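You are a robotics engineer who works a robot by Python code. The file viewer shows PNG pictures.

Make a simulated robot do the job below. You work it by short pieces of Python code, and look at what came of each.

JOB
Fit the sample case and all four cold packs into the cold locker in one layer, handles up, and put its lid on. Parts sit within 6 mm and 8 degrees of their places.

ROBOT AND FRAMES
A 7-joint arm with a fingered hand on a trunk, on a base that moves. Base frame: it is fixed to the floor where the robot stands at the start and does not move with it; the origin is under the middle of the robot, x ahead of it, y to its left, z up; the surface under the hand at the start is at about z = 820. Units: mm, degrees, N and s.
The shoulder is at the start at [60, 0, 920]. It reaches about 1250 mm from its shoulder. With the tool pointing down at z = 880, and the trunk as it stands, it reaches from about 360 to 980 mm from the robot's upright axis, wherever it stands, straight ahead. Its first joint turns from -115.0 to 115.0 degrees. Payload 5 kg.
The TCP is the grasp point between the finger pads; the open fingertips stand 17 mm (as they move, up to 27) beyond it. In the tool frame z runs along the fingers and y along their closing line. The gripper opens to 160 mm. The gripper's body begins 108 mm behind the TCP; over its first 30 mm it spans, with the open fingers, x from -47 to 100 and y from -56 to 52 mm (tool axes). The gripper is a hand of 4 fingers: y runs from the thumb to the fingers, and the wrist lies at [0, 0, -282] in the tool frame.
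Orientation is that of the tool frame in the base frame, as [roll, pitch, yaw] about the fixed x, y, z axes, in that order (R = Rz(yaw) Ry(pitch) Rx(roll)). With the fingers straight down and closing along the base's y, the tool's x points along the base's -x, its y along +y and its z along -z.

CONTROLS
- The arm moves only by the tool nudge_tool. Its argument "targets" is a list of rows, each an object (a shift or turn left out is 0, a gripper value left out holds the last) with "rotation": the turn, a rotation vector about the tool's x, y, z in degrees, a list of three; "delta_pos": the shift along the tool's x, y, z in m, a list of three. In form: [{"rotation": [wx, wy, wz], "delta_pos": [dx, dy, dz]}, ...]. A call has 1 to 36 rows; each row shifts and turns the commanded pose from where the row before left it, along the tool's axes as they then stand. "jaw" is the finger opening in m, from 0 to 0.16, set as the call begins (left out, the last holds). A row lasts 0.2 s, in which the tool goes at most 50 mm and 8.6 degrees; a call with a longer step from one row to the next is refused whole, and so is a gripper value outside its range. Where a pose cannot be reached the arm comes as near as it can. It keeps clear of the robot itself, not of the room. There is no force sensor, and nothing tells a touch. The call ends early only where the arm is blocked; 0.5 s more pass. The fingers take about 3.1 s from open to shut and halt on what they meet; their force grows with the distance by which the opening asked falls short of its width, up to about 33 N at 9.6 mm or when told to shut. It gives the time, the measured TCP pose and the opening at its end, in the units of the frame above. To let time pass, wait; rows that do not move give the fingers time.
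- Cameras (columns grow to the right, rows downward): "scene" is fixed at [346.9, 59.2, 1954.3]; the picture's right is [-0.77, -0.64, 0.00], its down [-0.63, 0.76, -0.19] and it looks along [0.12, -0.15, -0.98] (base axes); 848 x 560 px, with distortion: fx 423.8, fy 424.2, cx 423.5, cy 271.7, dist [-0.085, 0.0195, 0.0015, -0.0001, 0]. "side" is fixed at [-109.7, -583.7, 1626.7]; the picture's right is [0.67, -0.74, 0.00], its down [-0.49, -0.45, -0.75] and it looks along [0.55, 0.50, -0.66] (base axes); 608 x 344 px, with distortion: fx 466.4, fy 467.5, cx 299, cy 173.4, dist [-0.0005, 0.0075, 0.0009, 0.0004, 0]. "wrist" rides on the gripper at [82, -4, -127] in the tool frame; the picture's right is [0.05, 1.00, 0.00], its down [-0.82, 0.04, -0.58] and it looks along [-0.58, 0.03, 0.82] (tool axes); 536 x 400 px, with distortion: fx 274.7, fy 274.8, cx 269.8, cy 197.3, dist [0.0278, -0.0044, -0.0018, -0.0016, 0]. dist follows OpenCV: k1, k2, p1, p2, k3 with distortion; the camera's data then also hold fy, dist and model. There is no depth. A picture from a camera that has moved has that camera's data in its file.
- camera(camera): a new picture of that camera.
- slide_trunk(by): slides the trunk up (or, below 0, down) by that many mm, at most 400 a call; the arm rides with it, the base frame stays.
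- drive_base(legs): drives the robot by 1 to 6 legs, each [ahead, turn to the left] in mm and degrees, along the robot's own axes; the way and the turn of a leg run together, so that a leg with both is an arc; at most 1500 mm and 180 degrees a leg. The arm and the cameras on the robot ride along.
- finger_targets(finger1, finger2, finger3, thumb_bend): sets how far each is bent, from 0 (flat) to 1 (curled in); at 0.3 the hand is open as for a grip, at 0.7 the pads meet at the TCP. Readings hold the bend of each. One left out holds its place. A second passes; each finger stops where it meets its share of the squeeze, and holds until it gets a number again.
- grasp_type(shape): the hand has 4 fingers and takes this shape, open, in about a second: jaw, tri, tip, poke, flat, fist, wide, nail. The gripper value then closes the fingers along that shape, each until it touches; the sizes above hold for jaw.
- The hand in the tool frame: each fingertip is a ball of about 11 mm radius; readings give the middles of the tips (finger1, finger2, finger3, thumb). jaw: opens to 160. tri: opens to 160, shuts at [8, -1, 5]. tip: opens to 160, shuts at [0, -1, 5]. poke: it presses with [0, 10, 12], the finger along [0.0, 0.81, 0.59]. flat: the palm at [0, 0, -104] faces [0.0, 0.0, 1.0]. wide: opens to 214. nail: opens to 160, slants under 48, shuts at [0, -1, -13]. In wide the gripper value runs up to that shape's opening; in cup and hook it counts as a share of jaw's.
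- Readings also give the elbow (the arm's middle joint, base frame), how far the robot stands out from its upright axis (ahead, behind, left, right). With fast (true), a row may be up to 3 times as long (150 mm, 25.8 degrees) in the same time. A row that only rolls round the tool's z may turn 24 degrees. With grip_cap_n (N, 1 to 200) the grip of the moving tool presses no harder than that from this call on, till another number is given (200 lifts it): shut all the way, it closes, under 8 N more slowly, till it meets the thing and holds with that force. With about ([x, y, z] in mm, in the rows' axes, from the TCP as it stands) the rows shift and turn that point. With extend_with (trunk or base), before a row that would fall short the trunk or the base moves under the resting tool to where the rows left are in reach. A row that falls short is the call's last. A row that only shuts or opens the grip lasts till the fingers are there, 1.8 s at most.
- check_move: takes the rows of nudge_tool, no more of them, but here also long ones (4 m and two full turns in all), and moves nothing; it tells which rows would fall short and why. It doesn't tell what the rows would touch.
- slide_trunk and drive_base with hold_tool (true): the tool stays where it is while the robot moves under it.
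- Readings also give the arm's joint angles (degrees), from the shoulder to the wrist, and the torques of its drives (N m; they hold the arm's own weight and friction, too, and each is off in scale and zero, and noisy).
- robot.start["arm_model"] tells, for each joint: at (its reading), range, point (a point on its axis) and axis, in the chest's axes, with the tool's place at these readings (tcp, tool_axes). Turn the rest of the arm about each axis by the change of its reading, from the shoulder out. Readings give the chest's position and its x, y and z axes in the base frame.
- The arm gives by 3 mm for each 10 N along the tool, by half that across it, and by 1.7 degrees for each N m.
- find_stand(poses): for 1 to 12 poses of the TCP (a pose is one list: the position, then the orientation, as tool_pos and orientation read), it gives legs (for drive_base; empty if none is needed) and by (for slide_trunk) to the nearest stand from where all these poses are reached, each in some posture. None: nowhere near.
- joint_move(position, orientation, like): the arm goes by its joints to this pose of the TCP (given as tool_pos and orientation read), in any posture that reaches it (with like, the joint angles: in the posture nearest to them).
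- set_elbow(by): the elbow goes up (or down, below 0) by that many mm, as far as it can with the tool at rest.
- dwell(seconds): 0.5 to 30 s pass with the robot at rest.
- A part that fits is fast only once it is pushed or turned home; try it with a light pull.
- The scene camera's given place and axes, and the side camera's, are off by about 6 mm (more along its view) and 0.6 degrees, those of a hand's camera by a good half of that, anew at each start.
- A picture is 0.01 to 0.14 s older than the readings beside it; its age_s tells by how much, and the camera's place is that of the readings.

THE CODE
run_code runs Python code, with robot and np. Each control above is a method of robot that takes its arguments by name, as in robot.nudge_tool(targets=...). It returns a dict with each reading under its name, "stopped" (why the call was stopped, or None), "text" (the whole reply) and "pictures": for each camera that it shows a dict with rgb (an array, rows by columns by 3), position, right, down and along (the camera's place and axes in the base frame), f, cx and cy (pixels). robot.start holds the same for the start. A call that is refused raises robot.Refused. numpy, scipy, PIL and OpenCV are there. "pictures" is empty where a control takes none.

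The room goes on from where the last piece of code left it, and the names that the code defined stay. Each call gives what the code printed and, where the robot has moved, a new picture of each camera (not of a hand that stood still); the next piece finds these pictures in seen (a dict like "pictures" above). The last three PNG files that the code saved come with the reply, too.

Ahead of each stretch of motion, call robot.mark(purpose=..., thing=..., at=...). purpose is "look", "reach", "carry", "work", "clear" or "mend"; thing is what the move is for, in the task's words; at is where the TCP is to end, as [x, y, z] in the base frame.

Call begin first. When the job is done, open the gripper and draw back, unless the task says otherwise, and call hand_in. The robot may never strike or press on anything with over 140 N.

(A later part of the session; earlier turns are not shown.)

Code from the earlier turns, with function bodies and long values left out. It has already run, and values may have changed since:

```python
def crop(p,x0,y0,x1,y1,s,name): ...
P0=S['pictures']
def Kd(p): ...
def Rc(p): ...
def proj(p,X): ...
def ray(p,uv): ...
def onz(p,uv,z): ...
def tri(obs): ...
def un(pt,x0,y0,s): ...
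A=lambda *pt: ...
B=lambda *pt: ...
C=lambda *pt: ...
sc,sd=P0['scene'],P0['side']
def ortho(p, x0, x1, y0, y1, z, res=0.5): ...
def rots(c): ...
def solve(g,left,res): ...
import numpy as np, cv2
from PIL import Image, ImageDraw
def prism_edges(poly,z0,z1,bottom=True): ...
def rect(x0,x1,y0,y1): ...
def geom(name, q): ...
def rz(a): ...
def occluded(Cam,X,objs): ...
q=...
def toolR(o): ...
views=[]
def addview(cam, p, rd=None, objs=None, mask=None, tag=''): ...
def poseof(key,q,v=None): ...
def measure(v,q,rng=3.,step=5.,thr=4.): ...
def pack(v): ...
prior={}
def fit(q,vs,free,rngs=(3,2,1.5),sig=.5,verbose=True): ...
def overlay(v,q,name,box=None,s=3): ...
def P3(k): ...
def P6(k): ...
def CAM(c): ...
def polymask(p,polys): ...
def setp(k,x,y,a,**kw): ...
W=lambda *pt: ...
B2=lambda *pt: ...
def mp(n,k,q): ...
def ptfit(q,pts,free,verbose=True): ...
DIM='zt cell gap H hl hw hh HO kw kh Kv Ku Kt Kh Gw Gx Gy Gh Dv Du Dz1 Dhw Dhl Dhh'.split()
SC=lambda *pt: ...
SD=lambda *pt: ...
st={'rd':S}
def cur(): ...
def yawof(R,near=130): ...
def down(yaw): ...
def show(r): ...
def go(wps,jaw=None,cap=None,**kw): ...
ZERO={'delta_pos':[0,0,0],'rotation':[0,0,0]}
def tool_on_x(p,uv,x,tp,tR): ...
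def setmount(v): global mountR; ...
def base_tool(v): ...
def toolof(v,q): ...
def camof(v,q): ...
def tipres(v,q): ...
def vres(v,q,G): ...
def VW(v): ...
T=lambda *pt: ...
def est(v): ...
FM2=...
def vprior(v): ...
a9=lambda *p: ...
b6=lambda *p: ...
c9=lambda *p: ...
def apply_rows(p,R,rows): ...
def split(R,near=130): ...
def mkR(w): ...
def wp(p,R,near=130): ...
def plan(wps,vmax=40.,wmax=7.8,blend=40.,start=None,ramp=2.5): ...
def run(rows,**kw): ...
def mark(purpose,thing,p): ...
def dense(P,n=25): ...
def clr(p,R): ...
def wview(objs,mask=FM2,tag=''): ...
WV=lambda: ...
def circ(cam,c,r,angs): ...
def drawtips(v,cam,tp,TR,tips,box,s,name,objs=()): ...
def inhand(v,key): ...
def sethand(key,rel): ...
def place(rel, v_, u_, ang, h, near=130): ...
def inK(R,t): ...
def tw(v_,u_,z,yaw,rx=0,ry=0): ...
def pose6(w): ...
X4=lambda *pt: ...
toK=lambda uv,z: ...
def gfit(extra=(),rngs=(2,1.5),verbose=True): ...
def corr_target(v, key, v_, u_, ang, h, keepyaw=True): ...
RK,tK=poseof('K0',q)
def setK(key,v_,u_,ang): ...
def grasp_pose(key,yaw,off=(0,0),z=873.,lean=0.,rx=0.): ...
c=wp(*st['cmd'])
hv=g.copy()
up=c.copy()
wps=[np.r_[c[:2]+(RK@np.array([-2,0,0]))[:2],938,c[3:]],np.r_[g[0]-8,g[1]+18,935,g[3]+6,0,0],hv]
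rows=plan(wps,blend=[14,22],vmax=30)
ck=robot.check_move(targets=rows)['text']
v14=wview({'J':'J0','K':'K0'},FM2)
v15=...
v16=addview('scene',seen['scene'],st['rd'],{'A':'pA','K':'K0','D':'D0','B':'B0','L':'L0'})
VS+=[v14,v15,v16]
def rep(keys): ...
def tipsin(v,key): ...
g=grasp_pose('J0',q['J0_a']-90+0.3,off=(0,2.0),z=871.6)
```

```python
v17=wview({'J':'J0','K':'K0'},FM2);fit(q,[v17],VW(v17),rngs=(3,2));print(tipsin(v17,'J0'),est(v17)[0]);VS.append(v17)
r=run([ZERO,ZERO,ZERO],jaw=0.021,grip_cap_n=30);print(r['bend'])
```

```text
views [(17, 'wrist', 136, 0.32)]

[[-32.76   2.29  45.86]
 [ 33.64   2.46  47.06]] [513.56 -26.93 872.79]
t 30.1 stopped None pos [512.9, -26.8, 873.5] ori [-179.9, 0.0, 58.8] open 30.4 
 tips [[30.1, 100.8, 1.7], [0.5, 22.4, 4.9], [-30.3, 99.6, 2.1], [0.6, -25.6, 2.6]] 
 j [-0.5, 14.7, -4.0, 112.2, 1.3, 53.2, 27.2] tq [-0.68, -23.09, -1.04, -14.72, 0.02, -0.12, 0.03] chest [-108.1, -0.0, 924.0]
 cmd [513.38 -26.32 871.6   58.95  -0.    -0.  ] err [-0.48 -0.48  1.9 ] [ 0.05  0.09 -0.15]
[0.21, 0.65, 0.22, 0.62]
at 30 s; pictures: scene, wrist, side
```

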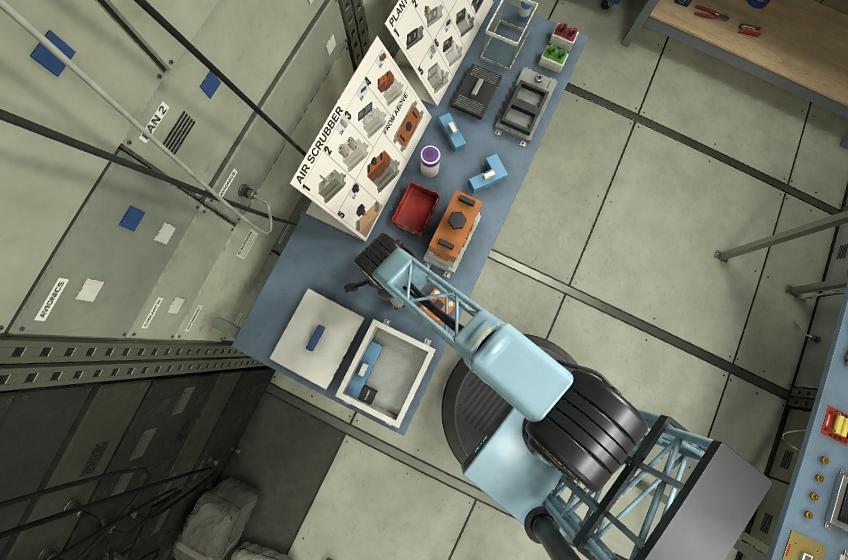

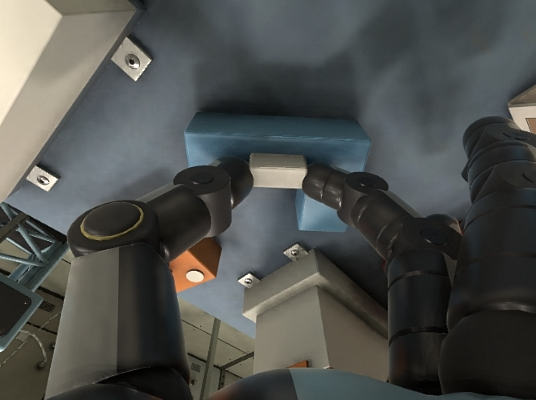

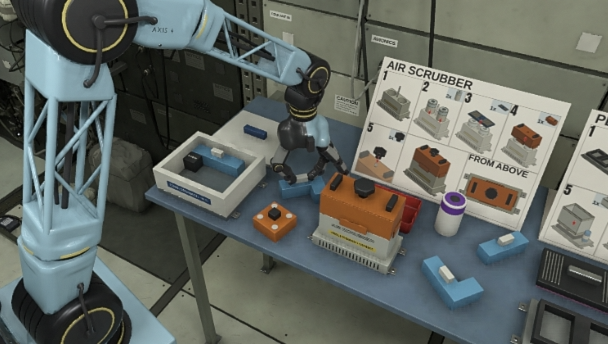

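```python
FM5=[[(0,400),(50,260),(62,235),(80,205),(135,198),(168,178),(175,163),(215,153),(240,153),(256,175),(250,200),(232,228),(175,265),(205,400)],[(298,180),(312,160),(340,160),(392,175),(455,215),(440,135),(455,110),(536,110),(536,400),(380,400),(383,265),(335,215)],[(180,400),(260,362),(400,375),(400,400)]]
v18=wview({'J':'J1','K':'K0'},FM5)
for k in 'xya': q['J1_'+k]=q['J0_'+k]
for k in VW(v18): q[k]=0.
v18['bt']=toolof(v17,q)
fit(q,[v18],P3('J1'),rngs=(3,2,1.5));print(tipsin(v18,'J1'))
relJ=inhand(v18,'J1');sethand('hJ',relJ);rep(P6('hJ'))
h=place(relJ,-53,34,-90,69);print(h)
c=wp(*st['cmd'])
wps=[np.r_[c[0]-4,c[1]+6,935,c[3]+3,c[4:]],np.r_[h[0]+30,h[1]-35,968,h[3]-18,h[4:]],h]
rows=plan(wps,blend=[25,25],vmax=30)
ck=robot.check_move(targets=rows)['text'];print(len(rows),ck)
RK,tK=poseof('K0',q)
def lowgap(rows,rel,n):
    # lowest corner of the held piece over the locker's outline, against the rim
    out=[]
    E=np.array([e[:2] for e in geom(n,q)[0] if e[2]=='b'],float);P=np.concatenate([np.linspace(a,b,8) for a,b in E])
    for p,R in apply_rows(*st['cmd'],rows):
        X=((P@rel[0].T+rel[1])@R.T+p-tK)@RK;m=(np.abs(X[:,0])<95)&(np.abs(X[:,1])<113)
        out.append(round(float(X[m,2].min()-q['Kh'])) if m.any() else None)
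    return out
print(lowgap(rows,relJ,'J'))
```

```text
views [(18, 'wrist', 127, 0.31)]
J1_x=513.52(0.1), J1_y=-24.63(0.1), J1_a=149.55(0.1)
[[-23.6    1.79  46.67]
 [ 24.39   0.99  49.04]]
{'hJ_x': 1.97, 'hJ_y': 1.15, 'hJ_a': 90.84, 'hJ_z': -51.61, 'hJ_rx': -0.02, 'hJ_ry': 0.09}
[322.1  177.23 955.51 192.7    0.09  -0.02]
21 every row is in reach
fingertips at the last pose, as now bent (base frame): [[272.0, 270.0, 954.0], [318.0, 200.0, 952.0], [331.0, 282.0, 955.0], [329.0, 153.0, 954.0]]
[None, None, None, None, None, None, None, 2, 4, 6, 8, 10, 12, 15, 17, 19, 20, 20, 17, 12, 10]
at 30 s; pictures: scene, wrist, side
```

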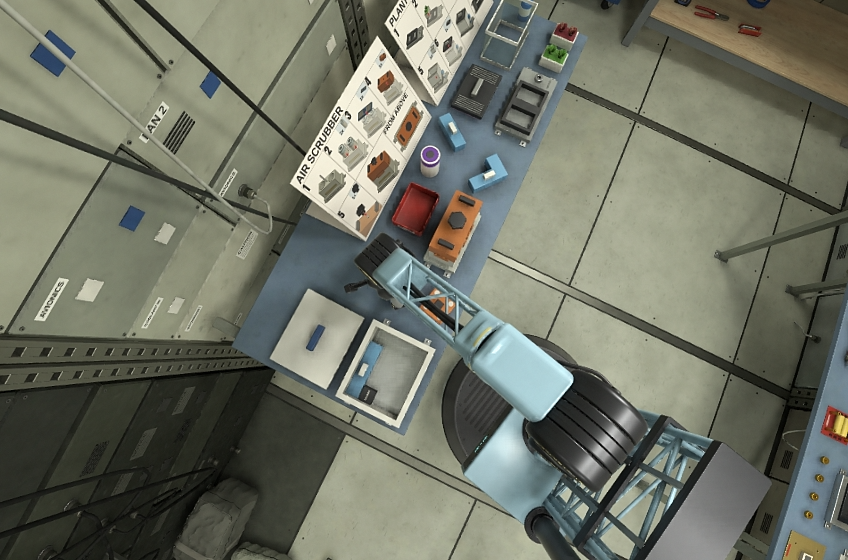

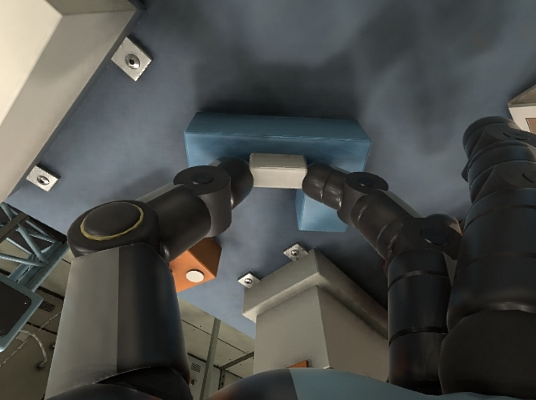

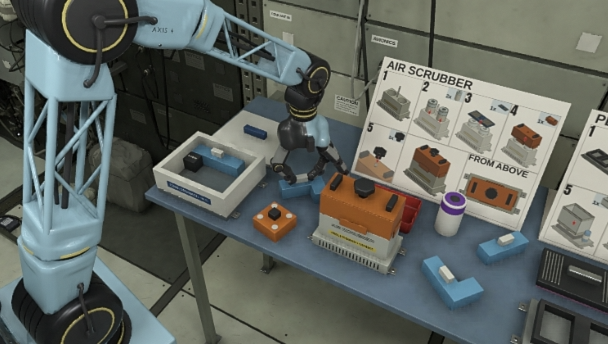

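```python
wps=[np.r_[c[0]-6,c[1]+8,970,c[3]+8,c[4:]],np.r_[h[0]+30,h[1]-35,972,h[3]-18,h[4:]],h]
rows=plan(wps,blend=[45,25],vmax=30);print(lowgap(rows,relJ,'J'))
ck=robot.check_move(targets=rows)['text'];print(len(rows),ck)
if ck.startswith('every'):
    mark('carry','L-shaped cold pack',place(relJ,-54,36,-90,0));r=run(rows)
```

```text
[None, None, None, None, None, None, None, None, 26, 26, 26, 26, 26, 26, 26, 27, 26, 24, 19, 13, 10]
21 every row is in reach
fingertips at the last pose, as now bent (base frame): [[272.0, 271.0, 954.0], [318.0, 200.0, 951.0], [331.0, 283.0, 954.0], [329.0, 153.0, 953.0]]
t 34.7 stopped None pos [322.2, 177.5, 955.3] ori [-179.8, 0.2, -167.7] open 30.4 
 tips [[29.5, 93.8, 5.0], [0.5, 22.4, 4.9], [-30.3, 94.6, 4.1], [0.6, -25.6, 2.6]] 
 j [-13.8, -6.5, 10.9, 125.7, 1.1, 60.6, -78.0] tq [-0.33, -10.9, -1.12, -15.69, 0.19, -0.1, 0.07] chest [-108.1, 0.1, 924.0]
 cmd [322.1  177.23 955.51 192.7    0.09  -0.02] err [ 0.1   0.27 -0.21] [-0.07 -0.2  -0.4 ]
at 35 s; pictures: scene, wrist, side
```

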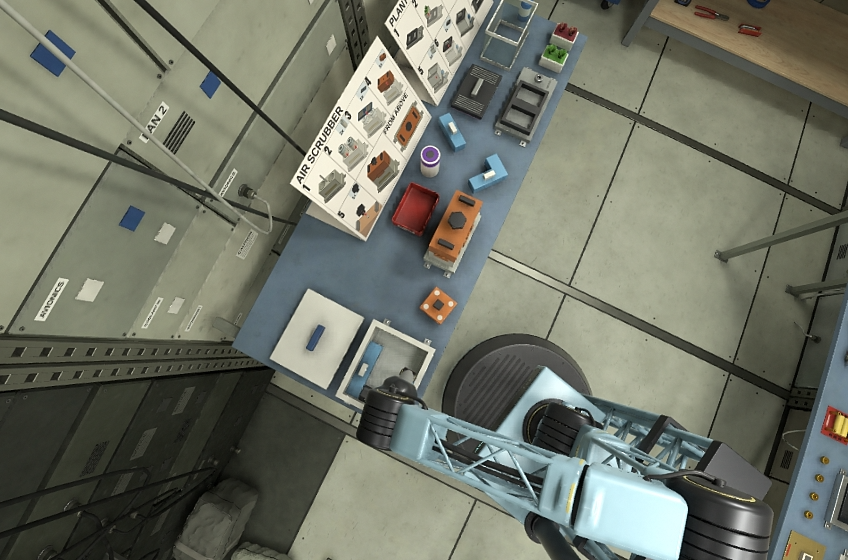

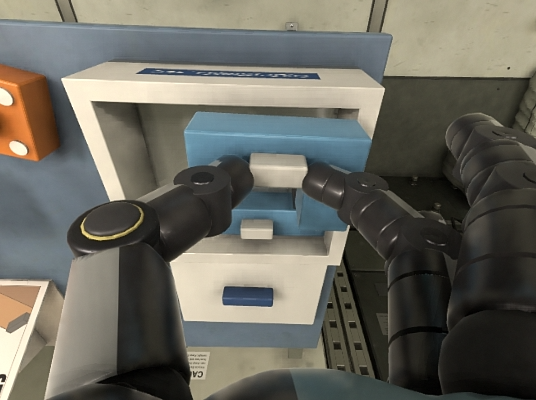

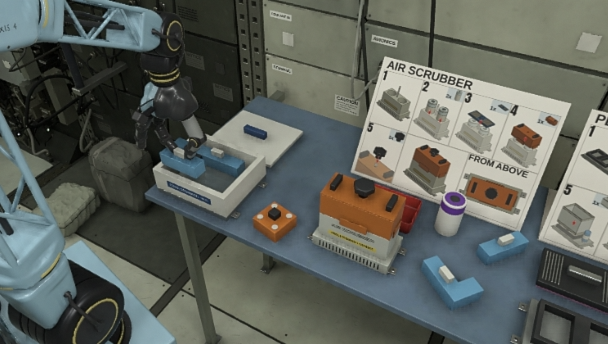

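```python
v19=wview({'J':'hJ','K':'K0','A':'pA','D':'D0','O':'O0'},FM5)
def handprior(key,st_=.6,sr=.4):
    for k in ('x','y','z'): prior[key+'_'+k]=(q[key+'_'+k],st_*2)
    for k in ('rx','ry'): prior[key+'_'+k]=(q[key+'_'+k],sr)
fit(q,[v19],VW(v19)+P6('hJ'),rngs=(3,2));rep(P6('hJ'))
sethand('hJ',relJ);handprior('hJ')
VS.append(v19);gfit(verbose=False)
rep(DIM+['Kf']+P3('K0')+P6('hJ')+CAM('wrist'));print('A',inK(*poseof('pA',q)),'J',inK(*poseof('hJ',q,v19)),est(v19)[0],v19['tp'],v19['tp_cam'])
overlay(v19,q,'a.png',(40,50,420,290),4)
d=np.abs(v19['p']['rgb'].astype(int)-v18['p']['rgb'].astype(int)).astype(np.uint8)
g18=v18['p']['rgb'][100:245,170:390];g19=v19['p']['rgb'][100:245,170:390]
Image.fromarray(np.concatenate([g18,g19],0)).resize((1100,1450),Image.BICUBIC).save('b.png')
```

```text
views [(19, 'wrist', 495, 0.17)]
hJ_x=3.16(0.1), hJ_y=1.47(0.2), hJ_a=89.60(0.1), hJ_z=-51.51(0.3), hJ_rx=-0.24(0.1), hJ_ry=-0.65(0.3)
{'hJ_x': 3.16, 'hJ_y': 1.47, 'hJ_a': 89.6, 'hJ_z': -51.51, 'hJ_rx': -0.24, 'hJ_ry': -0.65}
{'zt': 821.14, 'cell': 35.94, 'gap': 1.8, 'H': 31.84, 'hl': 30.98, 'hw': 13.66, 'hh': 17.11, 'HO': 32.19, 'kw': 21.06, 'kh': 17.31, 'Kv': 144.93, 'Ku': 180.97, 'Kt': 13.71, 'Kh': 72.67, 'Gw': 34.67, 'Gx': 18.06, 'Gy': 72.15, 'Gh': 47.49, 'Dv': 172.23, 'Du': 207.62, 'Dz1': 16.4, 'Dhw': 19.04, 'Dhl': 68.6, 'Dhh': 20.55, 'Kf': 13.99, 'K0_x': 379.85, 'K0_y': 154.87, 'K0_a': 13.6, 'hJ_x': 3.09, 'hJ_y': 1.2, 'hJ_a': 89.78, 'hJ_z': -51.58, 'hJ_rx': -0.17, 'hJ_ry': -0.27, 'wrist_t0': -3.95, 'wrist_t1': 1.28, 'wrist_t2': 0.72, 'wrist_r0': 0.05, 'wrist_r1': -0.42, 'wrist_r2': 0.05}
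A [54.19 19.14  0.   90.29  0.    0.  ] J [-52.7   34.04  68.74 -91.69   0.07  -0.46] [323.14 177.52 955.47] [322.2 177.5 955.3] [324.06 176.95 955.44]
at 35 s; pictures: a.png, b.png
```

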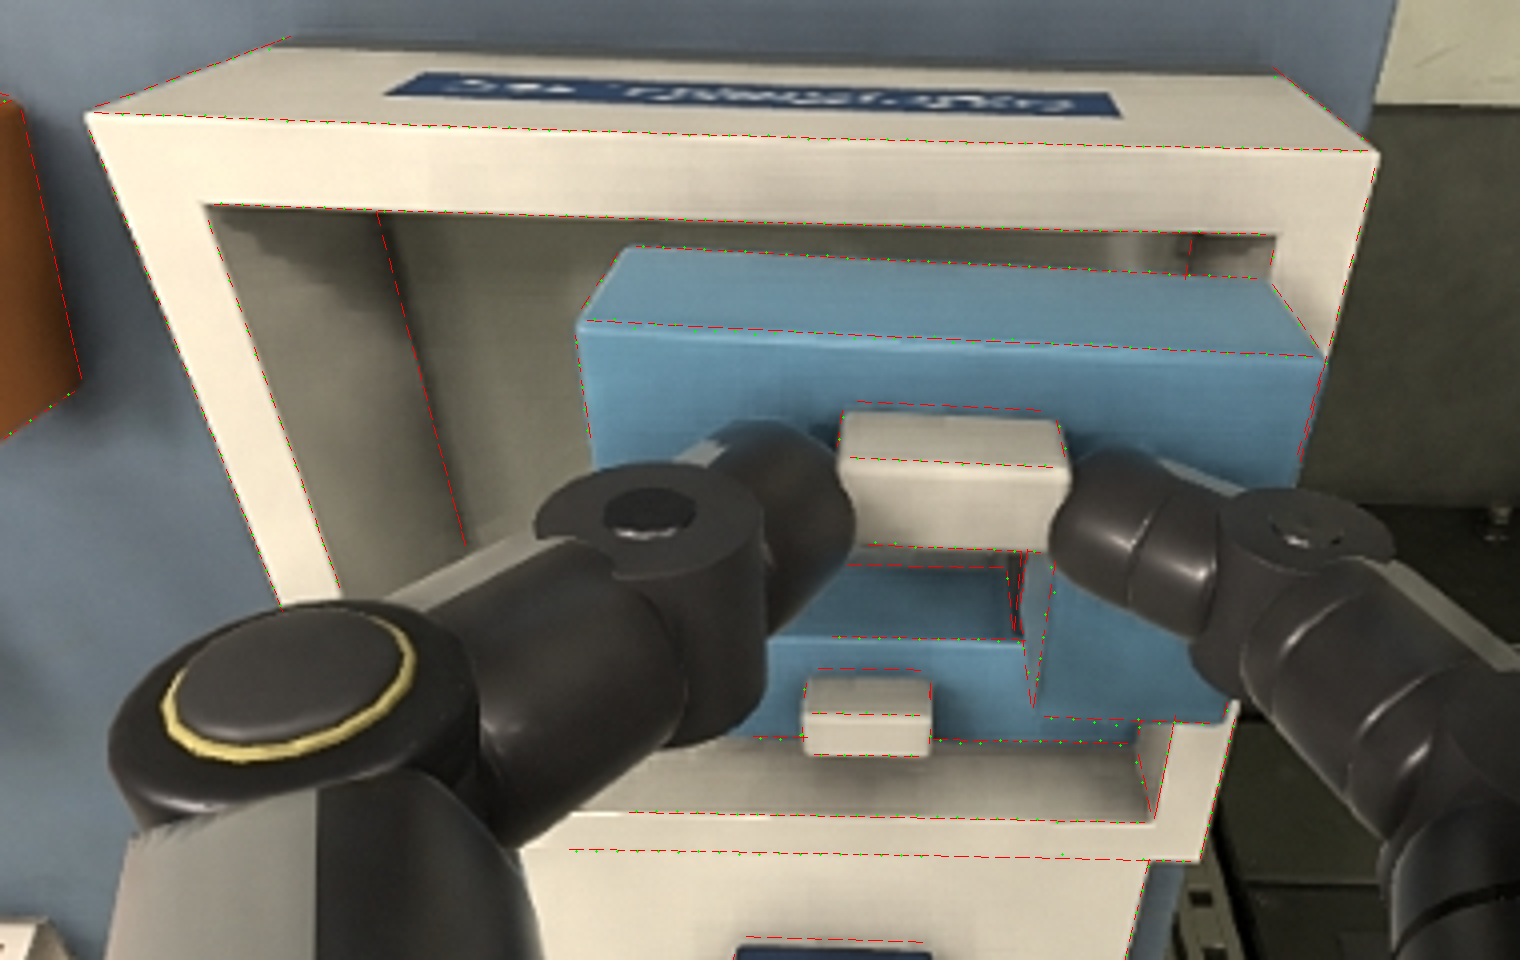

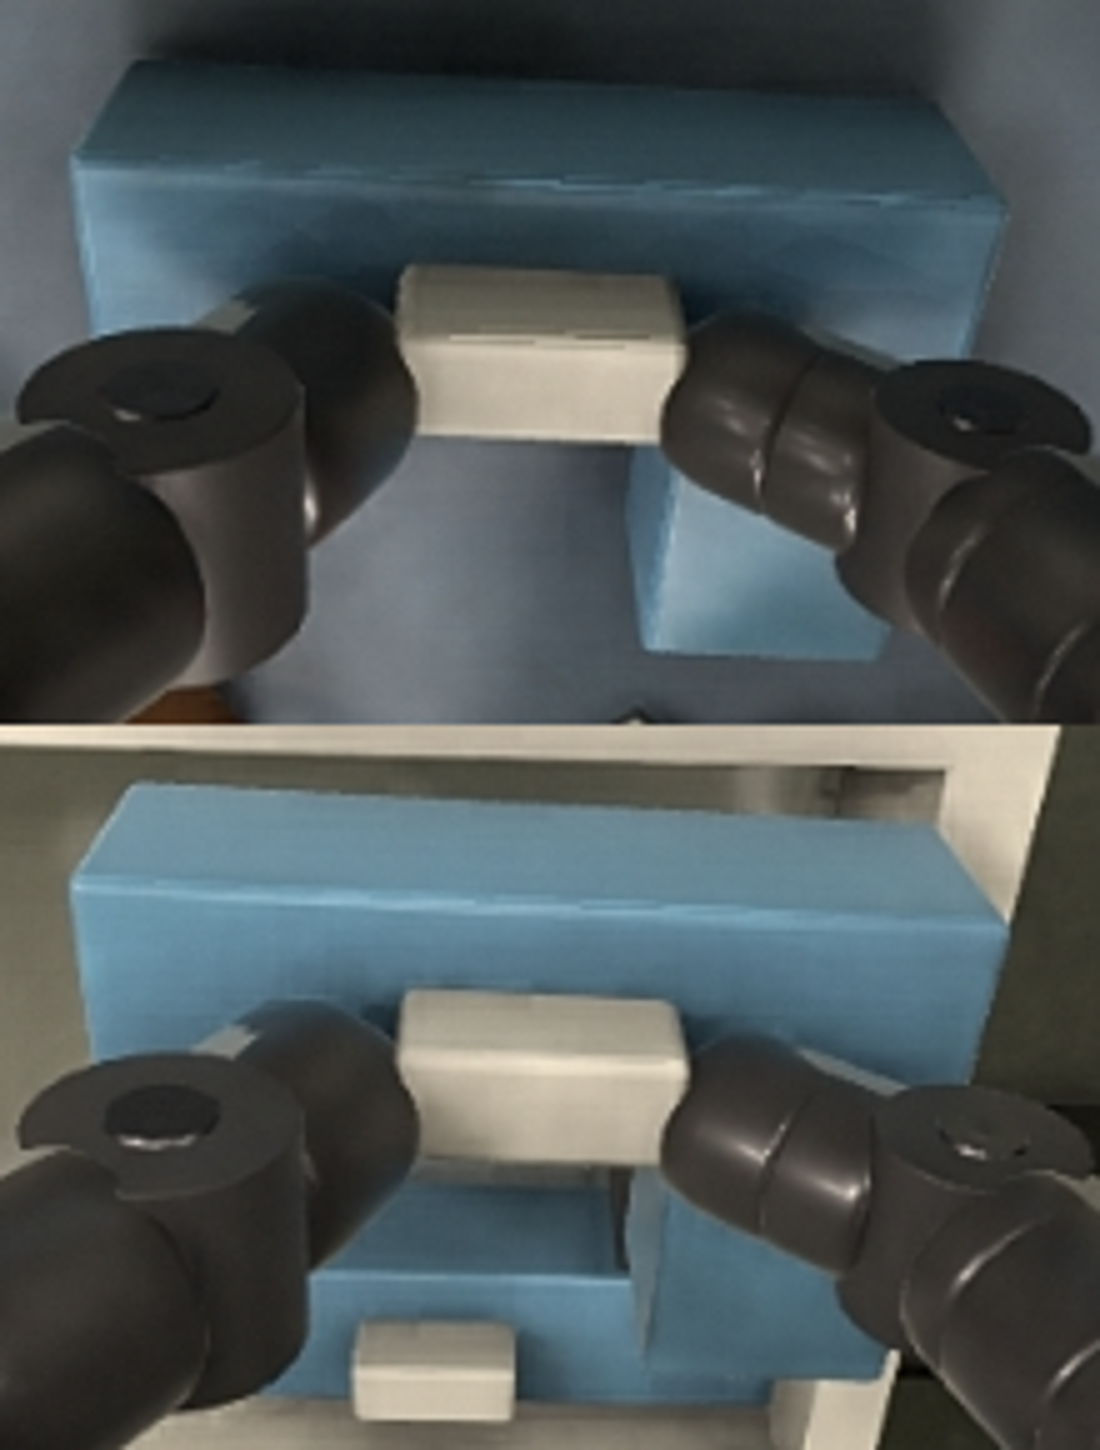

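```python
t1=corr_target(v19,'hJ',-53.3,35.0,-90,36.5);c=wp(*st['cmd']);print(c,t1)
r=go([np.r_[t1[:2],c[2]-5,t1[3:]],t1],vmax=10,wmax=2,blend=3)
```

```text
[322.1  177.23 955.51 192.7    0.09  -0.02] [321.39 177.7  923.28 194.39  -0.38   0.04]
6 rows
t 36.3 stopped None pos [321.2, 178.8, 923.9] ori [179.7, 0.4, -165.8] open 30.4 
 tips [[29.5, 93.8, 5.0], [0.5, 22.4, 4.9], [-30.3, 94.6, 4.1], [0.6, -25.6, 2.6]] 
 j [-14.1, -4.9, 10.8, 128.5, 1.4, 55.9, -80.0] tq [-1.11, -11.31, -0.59, -15.15, 0.01, -0.17, 0.17] chest [-108.1, 0.1, 924.0]
 cmd [321.39 177.7  923.28 194.39  -0.38   0.04] err [-0.19  1.1   0.62] [ 0.03 -0.44 -0.19]
at 36 s; pictures: scene, wrist, side
```

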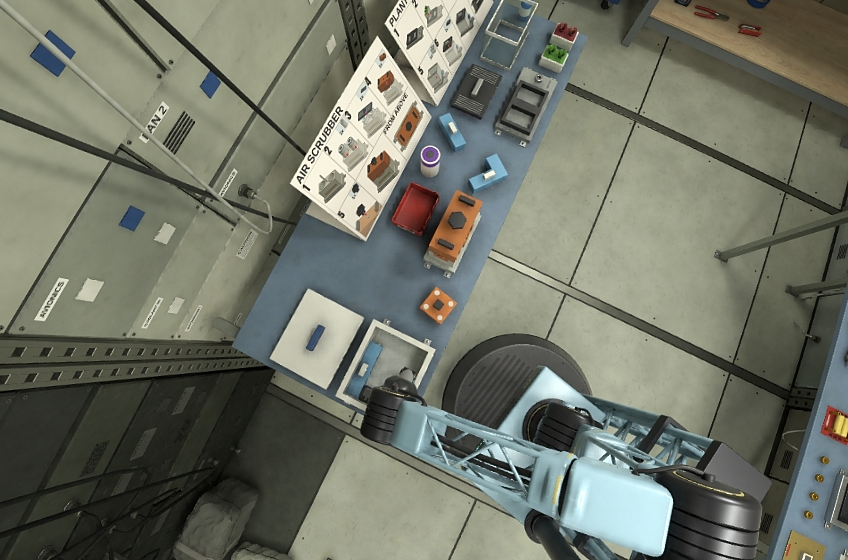

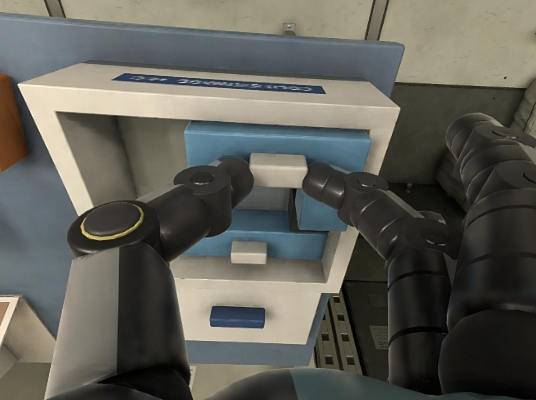

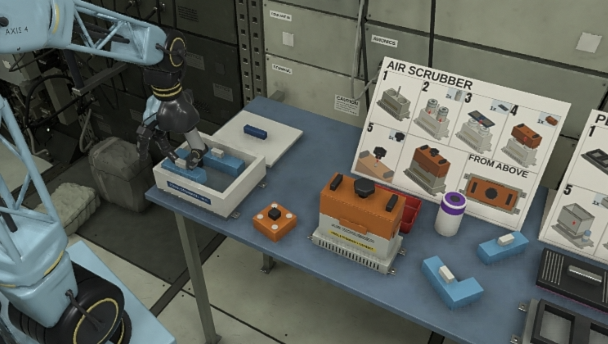

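```python
v20=wview({'J':'hJ','K':'K0','A':'pA','D':'D0'},FM5)
fit(q,[v20],VW(v20),rngs=(3,2));VS.append(v20);gfit(verbose=False)
rep(['Kv','Ku','Gx','Gw','Kf','zt']+P3('K0')+P6('hJ'));print('J',inK(*poseof('hJ',q,v20)),est(v20)[0],v20['tp'],v20['tp_cam'])
overlay(v20,q,'a.png',(10,50,420,300),4)
```

```text
views [(20, 'wrist', 490, 0.14)]

{'Kv': 144.9, 'Ku': 181.02, 'Gx': 18.08, 'Gw': 34.68, 'Kf': 14.02, 'zt': 820.98, 'K0_x': 379.86, 'K0_y': 154.87, 'K0_a': 13.6, 'hJ_x': 3.26, 'hJ_y': 1.09, 'hJ_a': 89.68, 'hJ_z': -51.15, 'hJ_rx': 0.02, 'hJ_ry': -0.36}
J [-53.48  36.12  37.67 -89.8    0.38  -0.04] [322.04 178.9  923.84] [321.2 178.8 923.9] [322.65 178.85 923.92]
at 36 s; pictures: a.png
```

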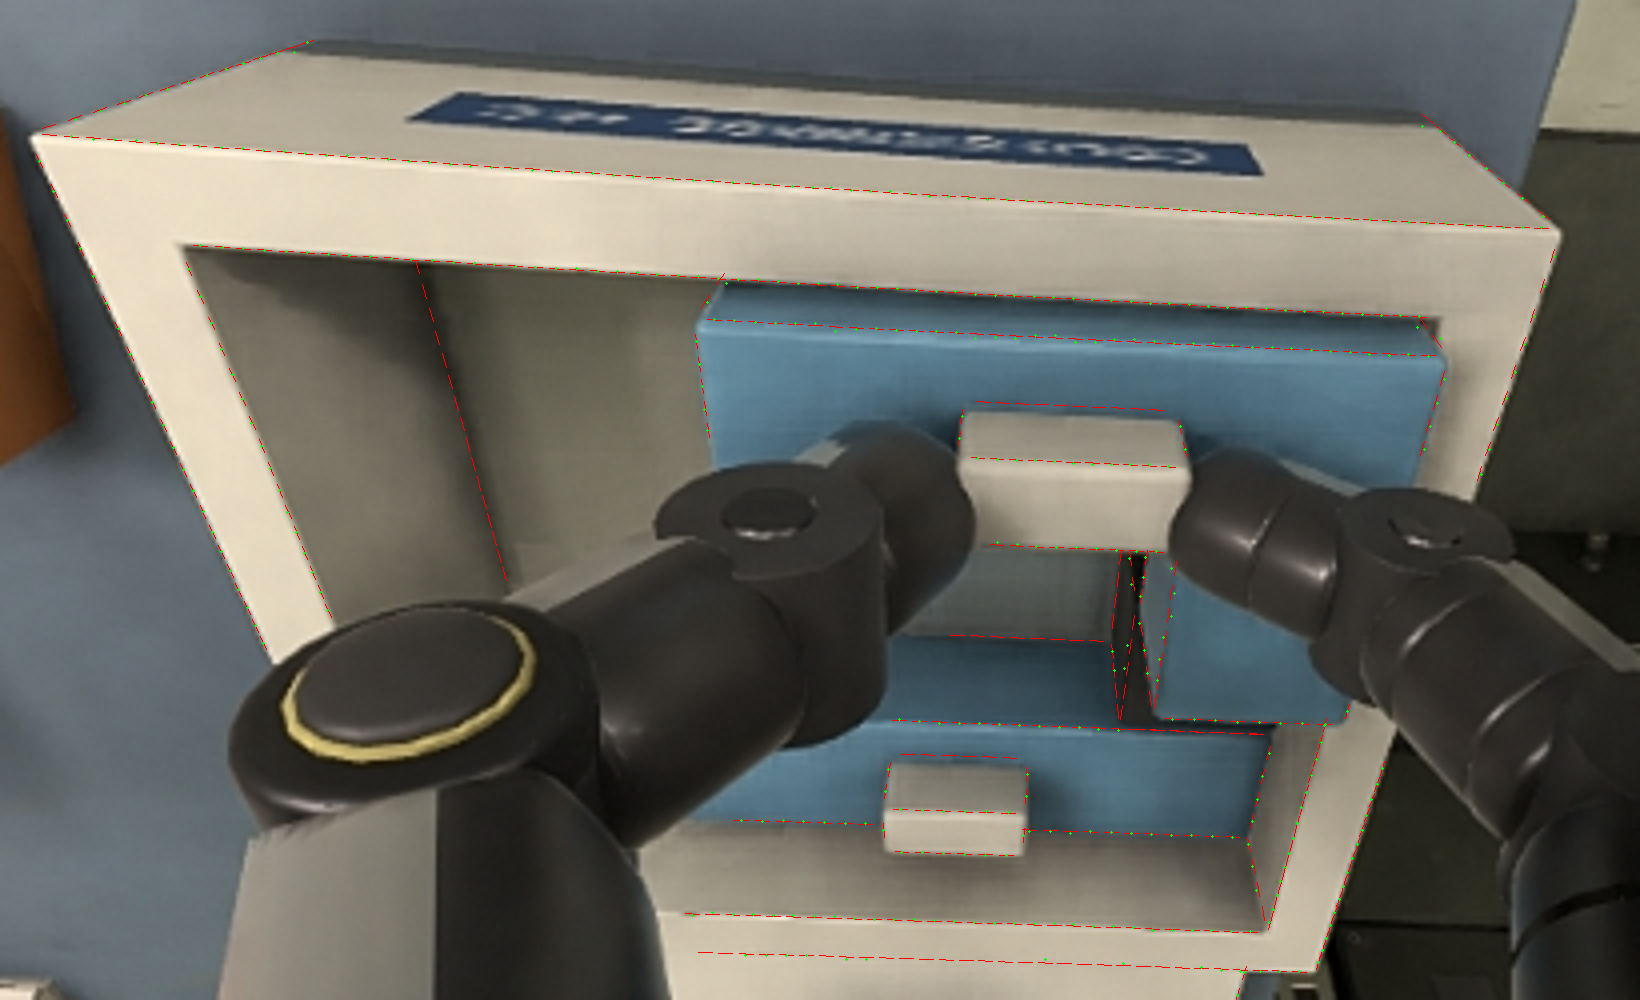

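```python
c=wp(*st['cmd'])
ta=corr_target(v20,'hJ',-54.5,36.1,-90,35.5);tb=corr_target(v20,'hJ',-54.6,36.2,-90,5);t2=corr_target(v20,'hJ',-55.2,37.2,-90,-1.0);print(c,t2)
r=go([ta,tb,t2],vmax=8,blend=2)
```

```text
[321.39 177.7  923.28 194.39  -0.38   0.04] [319.81 178.37 884.59 194.18  -0.42   0.42]
7 rows
t 38.0 stopped None pos [320.7, 179.9, 886.8] ori [179.4, -0.3, -166.4] open 30.4 
 tips [[29.5, 93.8, 5.0], [0.5, 22.4, 4.9], [-30.3, 94.6, 4.1], [0.6, -25.6, 2.6]] 
 j [-14.2, -2.0, 11.1, 131.1, 1.2, 51.2, -79.1] tq [-0.49, -11.87, -0.44, -12.98, 0.54, -0.08, 0.07] chest [-108.1, -0.0, 924.1]
 cmd [319.81 178.37 884.59 194.18  -0.42   0.42] err [0.89 1.53 2.21] [ 0.2  -0.07 -0.59]
at 38 s; pictures: scene, wrist, side
```

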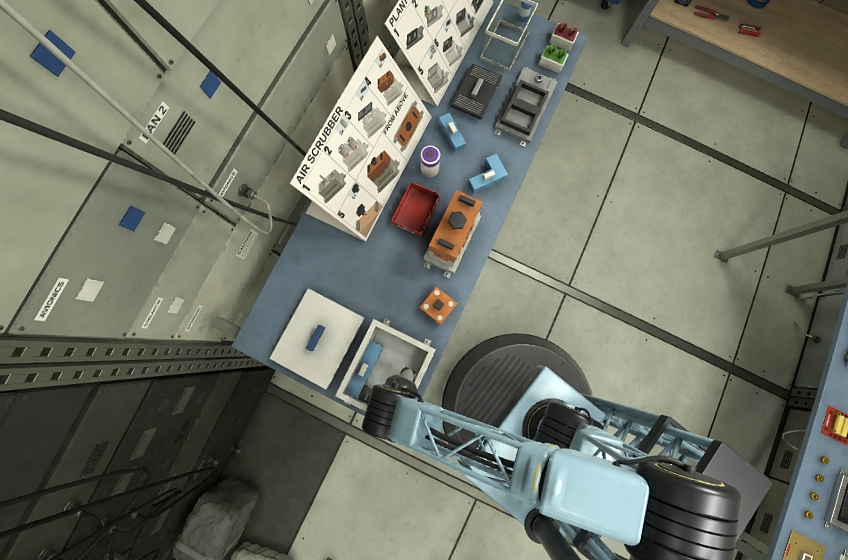

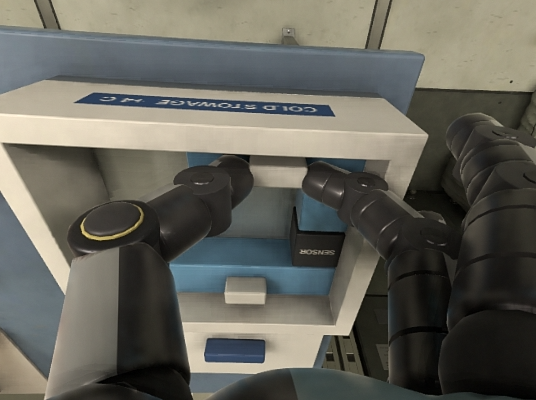

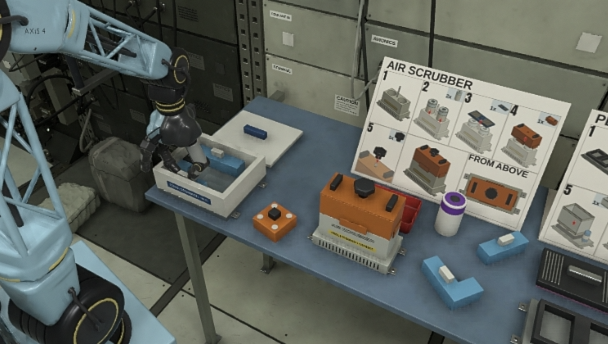

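```python
v21=wview({'J':'hJ','K':'K0','A':'pA','D':'D0'},FM5)
fit(q,[v21],VW(v21),rngs=(3,2));k=inK(*poseof('hJ',q,v21));print('J',k,est(v21)[0]);VS.append(v21)
overlay(v21,q,'a.png',(100,100,440,340),4)
if abs(k[2])<2:
    mark('clear','L-shaped cold pack',wp(*st['cmd'])+np.array([0,0,60,0,0,0]))
    r=robot.finger_targets(finger2=0.627,thumb_bend=0.60);st['rd']=r;show(r);print(r['bend'])
```

```text
views [(21, 'wrist', 515, 0.17)]

J [-55.35  37.24  -0.02 -90.26  -0.29   0.15] [320.59 179.49 886.12]
t 39.3 stopped None pos [320.5, 179.3, 886.1] ori [179.0, -0.3, -166.3] open 113.6 
 tips [[29.5, 93.8, 5.0], [-0.4, 26.0, 6.3], [-30.3, 94.6, 4.1], [0.1, -30.1, 2.7]] 
 j [-14.1, -2.2, 10.9, 131.1, 1.8, 51.1, -79.8] tq [-2.47, -10.42, 0.43, -12.15, 0.49, -0.2, 0.02] chest [-108.2, -0.1, 924.0]
[0.27, 0.63, 0.27, 0.6]
at 39 s; pictures: scene, wrist, side, a.png
```

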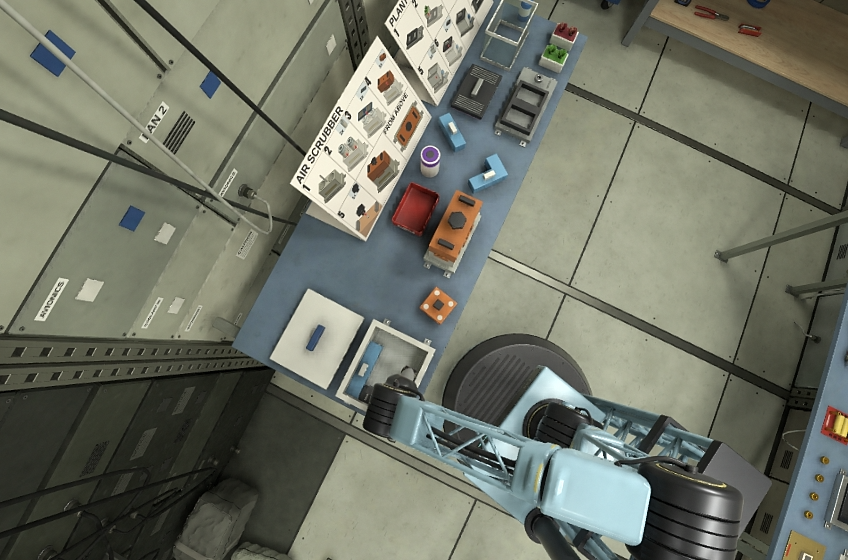

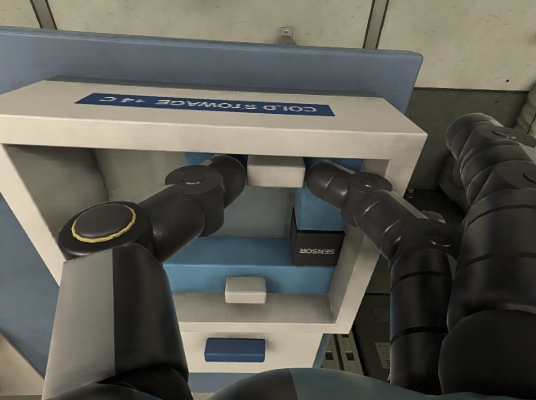

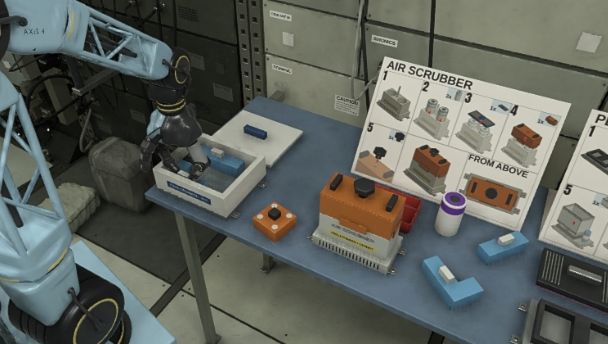

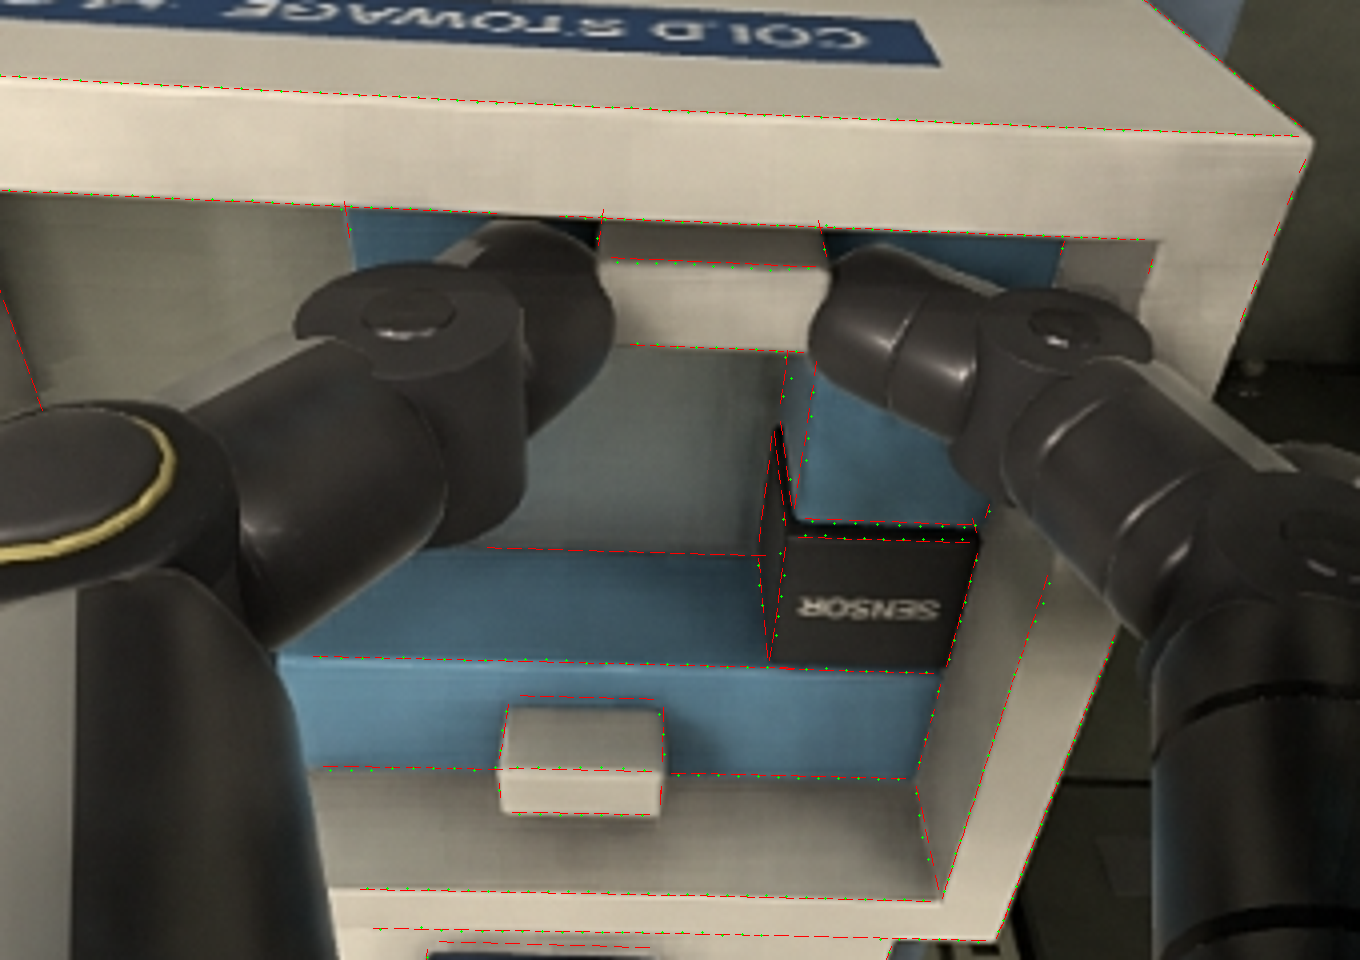

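```python
SN=dict(seen)
crop(SN['scene'],400,60,520,190,9,'a.png');crop(SN['side'],460,170,608,320,7,'b.png');crop(P0['wrist'],0,40,120,200,7,'c.png')
```

```text
at 39 s; pictures: a.png, b.png, c.png
```

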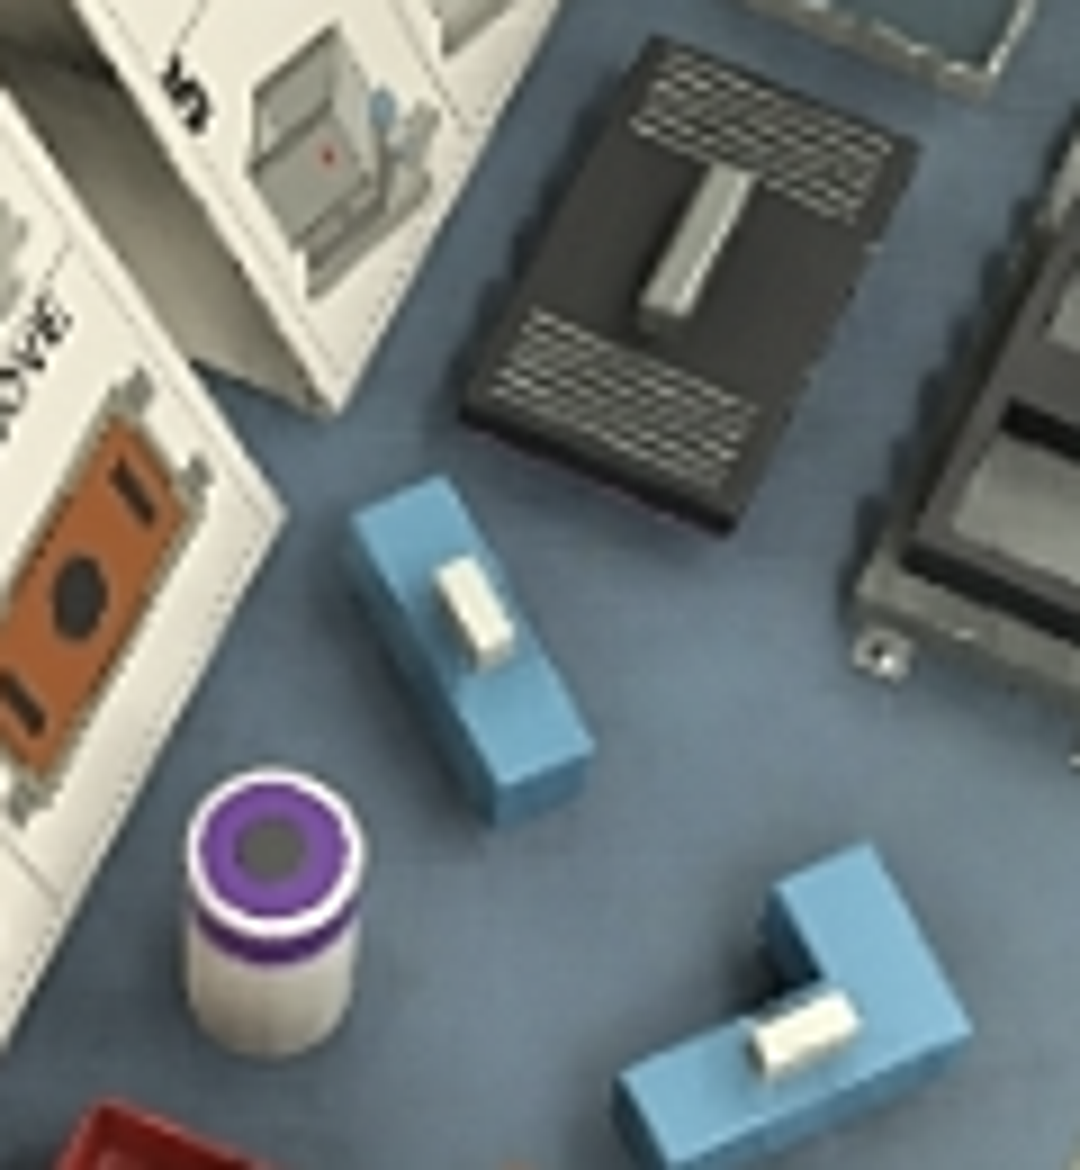

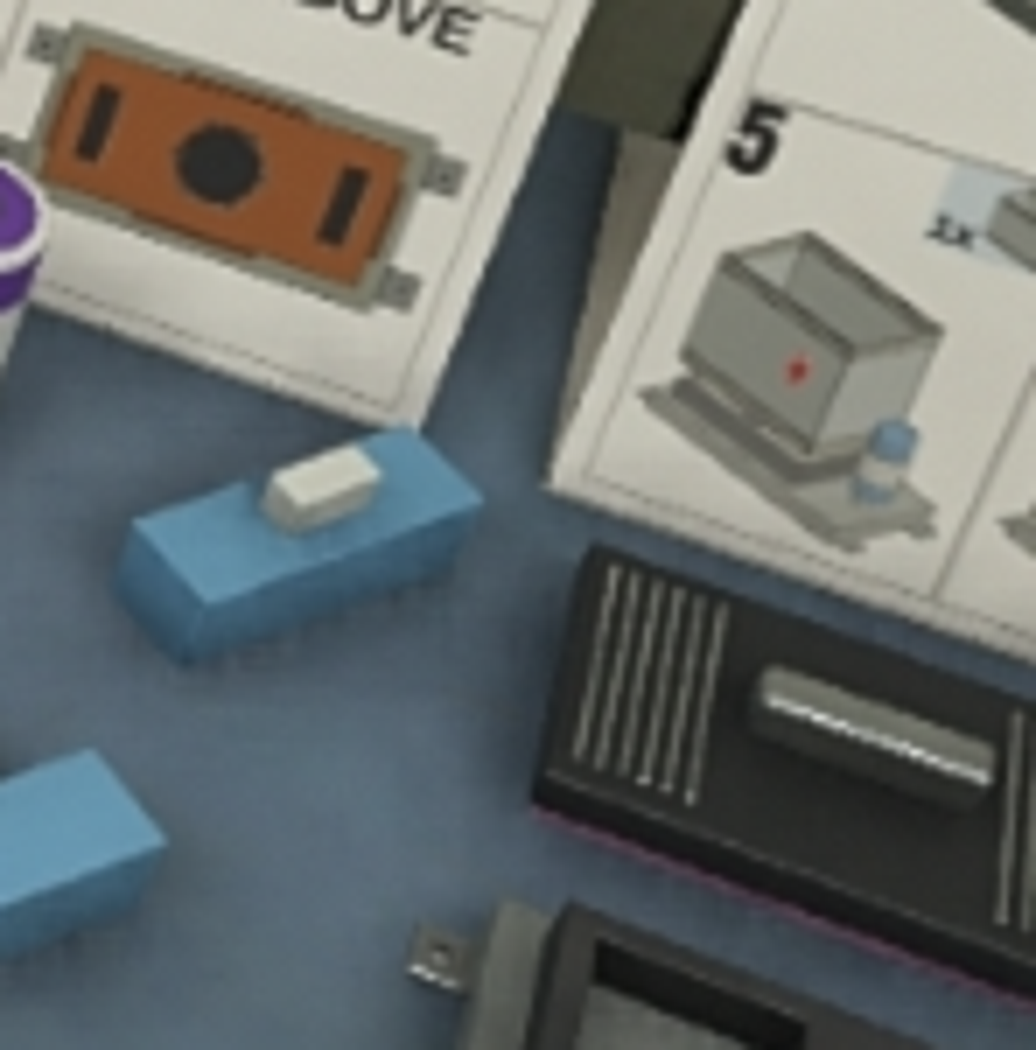

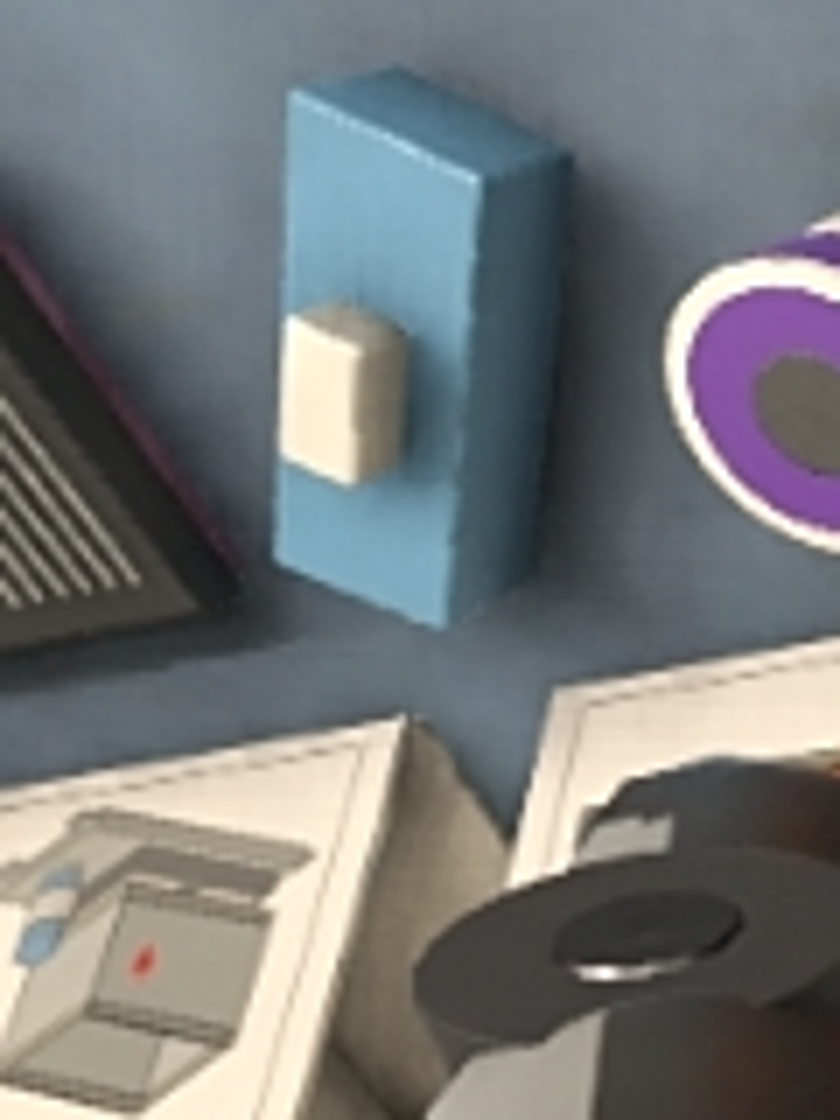

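```python
c0,c1,c2=[camof(v,q) for v in views[:3]];Rt=rz(13.55)
a=lambda *p:un(p,400,60,9);b=lambda *p:un(p,460,170,7);cc=lambda *p:un(p,0,40,7)
for nm,obs in {'p1 BR':[(c0,a(288,515)),(c2,cc(555,688))],'p2 BL':[(c0,a(337,413)),(c1,b(551,484)),(c2,cc(406,714))],'cover':[(c0,a(465,398)),(c1,b(592,543)),(c2,cc(203,613))],'cover2':[(c0,a(733,515)),(c1,b(541,772))],
  'can':[(c0,a(273,851)),(c2,W(350,297))],'p1 TL':[(c0,SC(121,372)),(c1,(386,56.5)),(c2,(367,292))],'p1 TR':[(c0,(377,36.5)),(c1,(572,103))],'scrub knob':[(c0,(458,220)),(c1,SD(898,337))]}.items():
    X,e=tri(obs);print(nm,X,X@Rt,np.abs(e).max().round(1))
g=grasp_pose('B0',q['B0_a']+90);D=down(g[3]);print(g)
for p in [(30,124,-14),(-30,124,-14),(30,94,4),(-30,94,4),(30,85,6),(100,0,-110),(100,30,-110),(50,57,-110)]:
    X=g[:3]+D@np.array(p);print(p,X,X@Rt)
```

```text
p1 BR [ 751.14 -482.55  822.08] [ 617.17 -645.11  822.08] 0.1
p2 BL [ 760.82 -520.74  824.26] [ 617.64 -684.51  824.26] 0.7
cover [ 726.72 -541.17  843.11] [ 579.7  -696.37  843.11] 0.8
cover2 [ 632.2  -563.18  843.86] [ 482.66 -695.62  843.86] 0.4
can [ 650.34 -348.57  918.27] [ 550.57 -491.24  918.27] 0.2
p1 TL [ 799.11  -38.81 1083.67] [ 767.77 -224.95 1083.67] 1.2
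p1 TR [ 895.63 -445.03 1084.96] [ 766.43 -642.49 1084.96] 1.2
scrub knob [ 469.61 -228.35 1004.71] [ 403.03 -332.02 1004.71] 0.8
[ 670.24 -473.75  873.     65.08    0.      0.  ]
(30, 124, -14) [ 795.34 -498.79  887.  ] [ 656.34 -671.25  887.  ]
(-30, 124, -14) [ 770.06 -553.21  887.  ] [ 619.01 -718.23  887.  ]
(30, 94, 4) [ 768.13 -486.15  869.  ] [ 632.85 -652.59  869.  ]
(-30, 94, 4) [ 742.85 -540.57  869.  ] [ 595.52 -699.57  869.  ]
(30, 85, 6) [ 759.97 -482.36  867.  ] [ 625.8  -646.99  867.  ]
(100, 0, -110) [ 712.38 -383.06  983.  ] [ 602.8  -539.31  983.  ]
(100, 30, -110) [ 739.58 -395.7   983.  ] [ 626.29 -557.97  983.  ]
(50, 57, -110) [ 743.   -452.42  983.  ] [ 616.32 -613.91  983.  ]
at 39 s; pictures: none, as the robot has not moved
```

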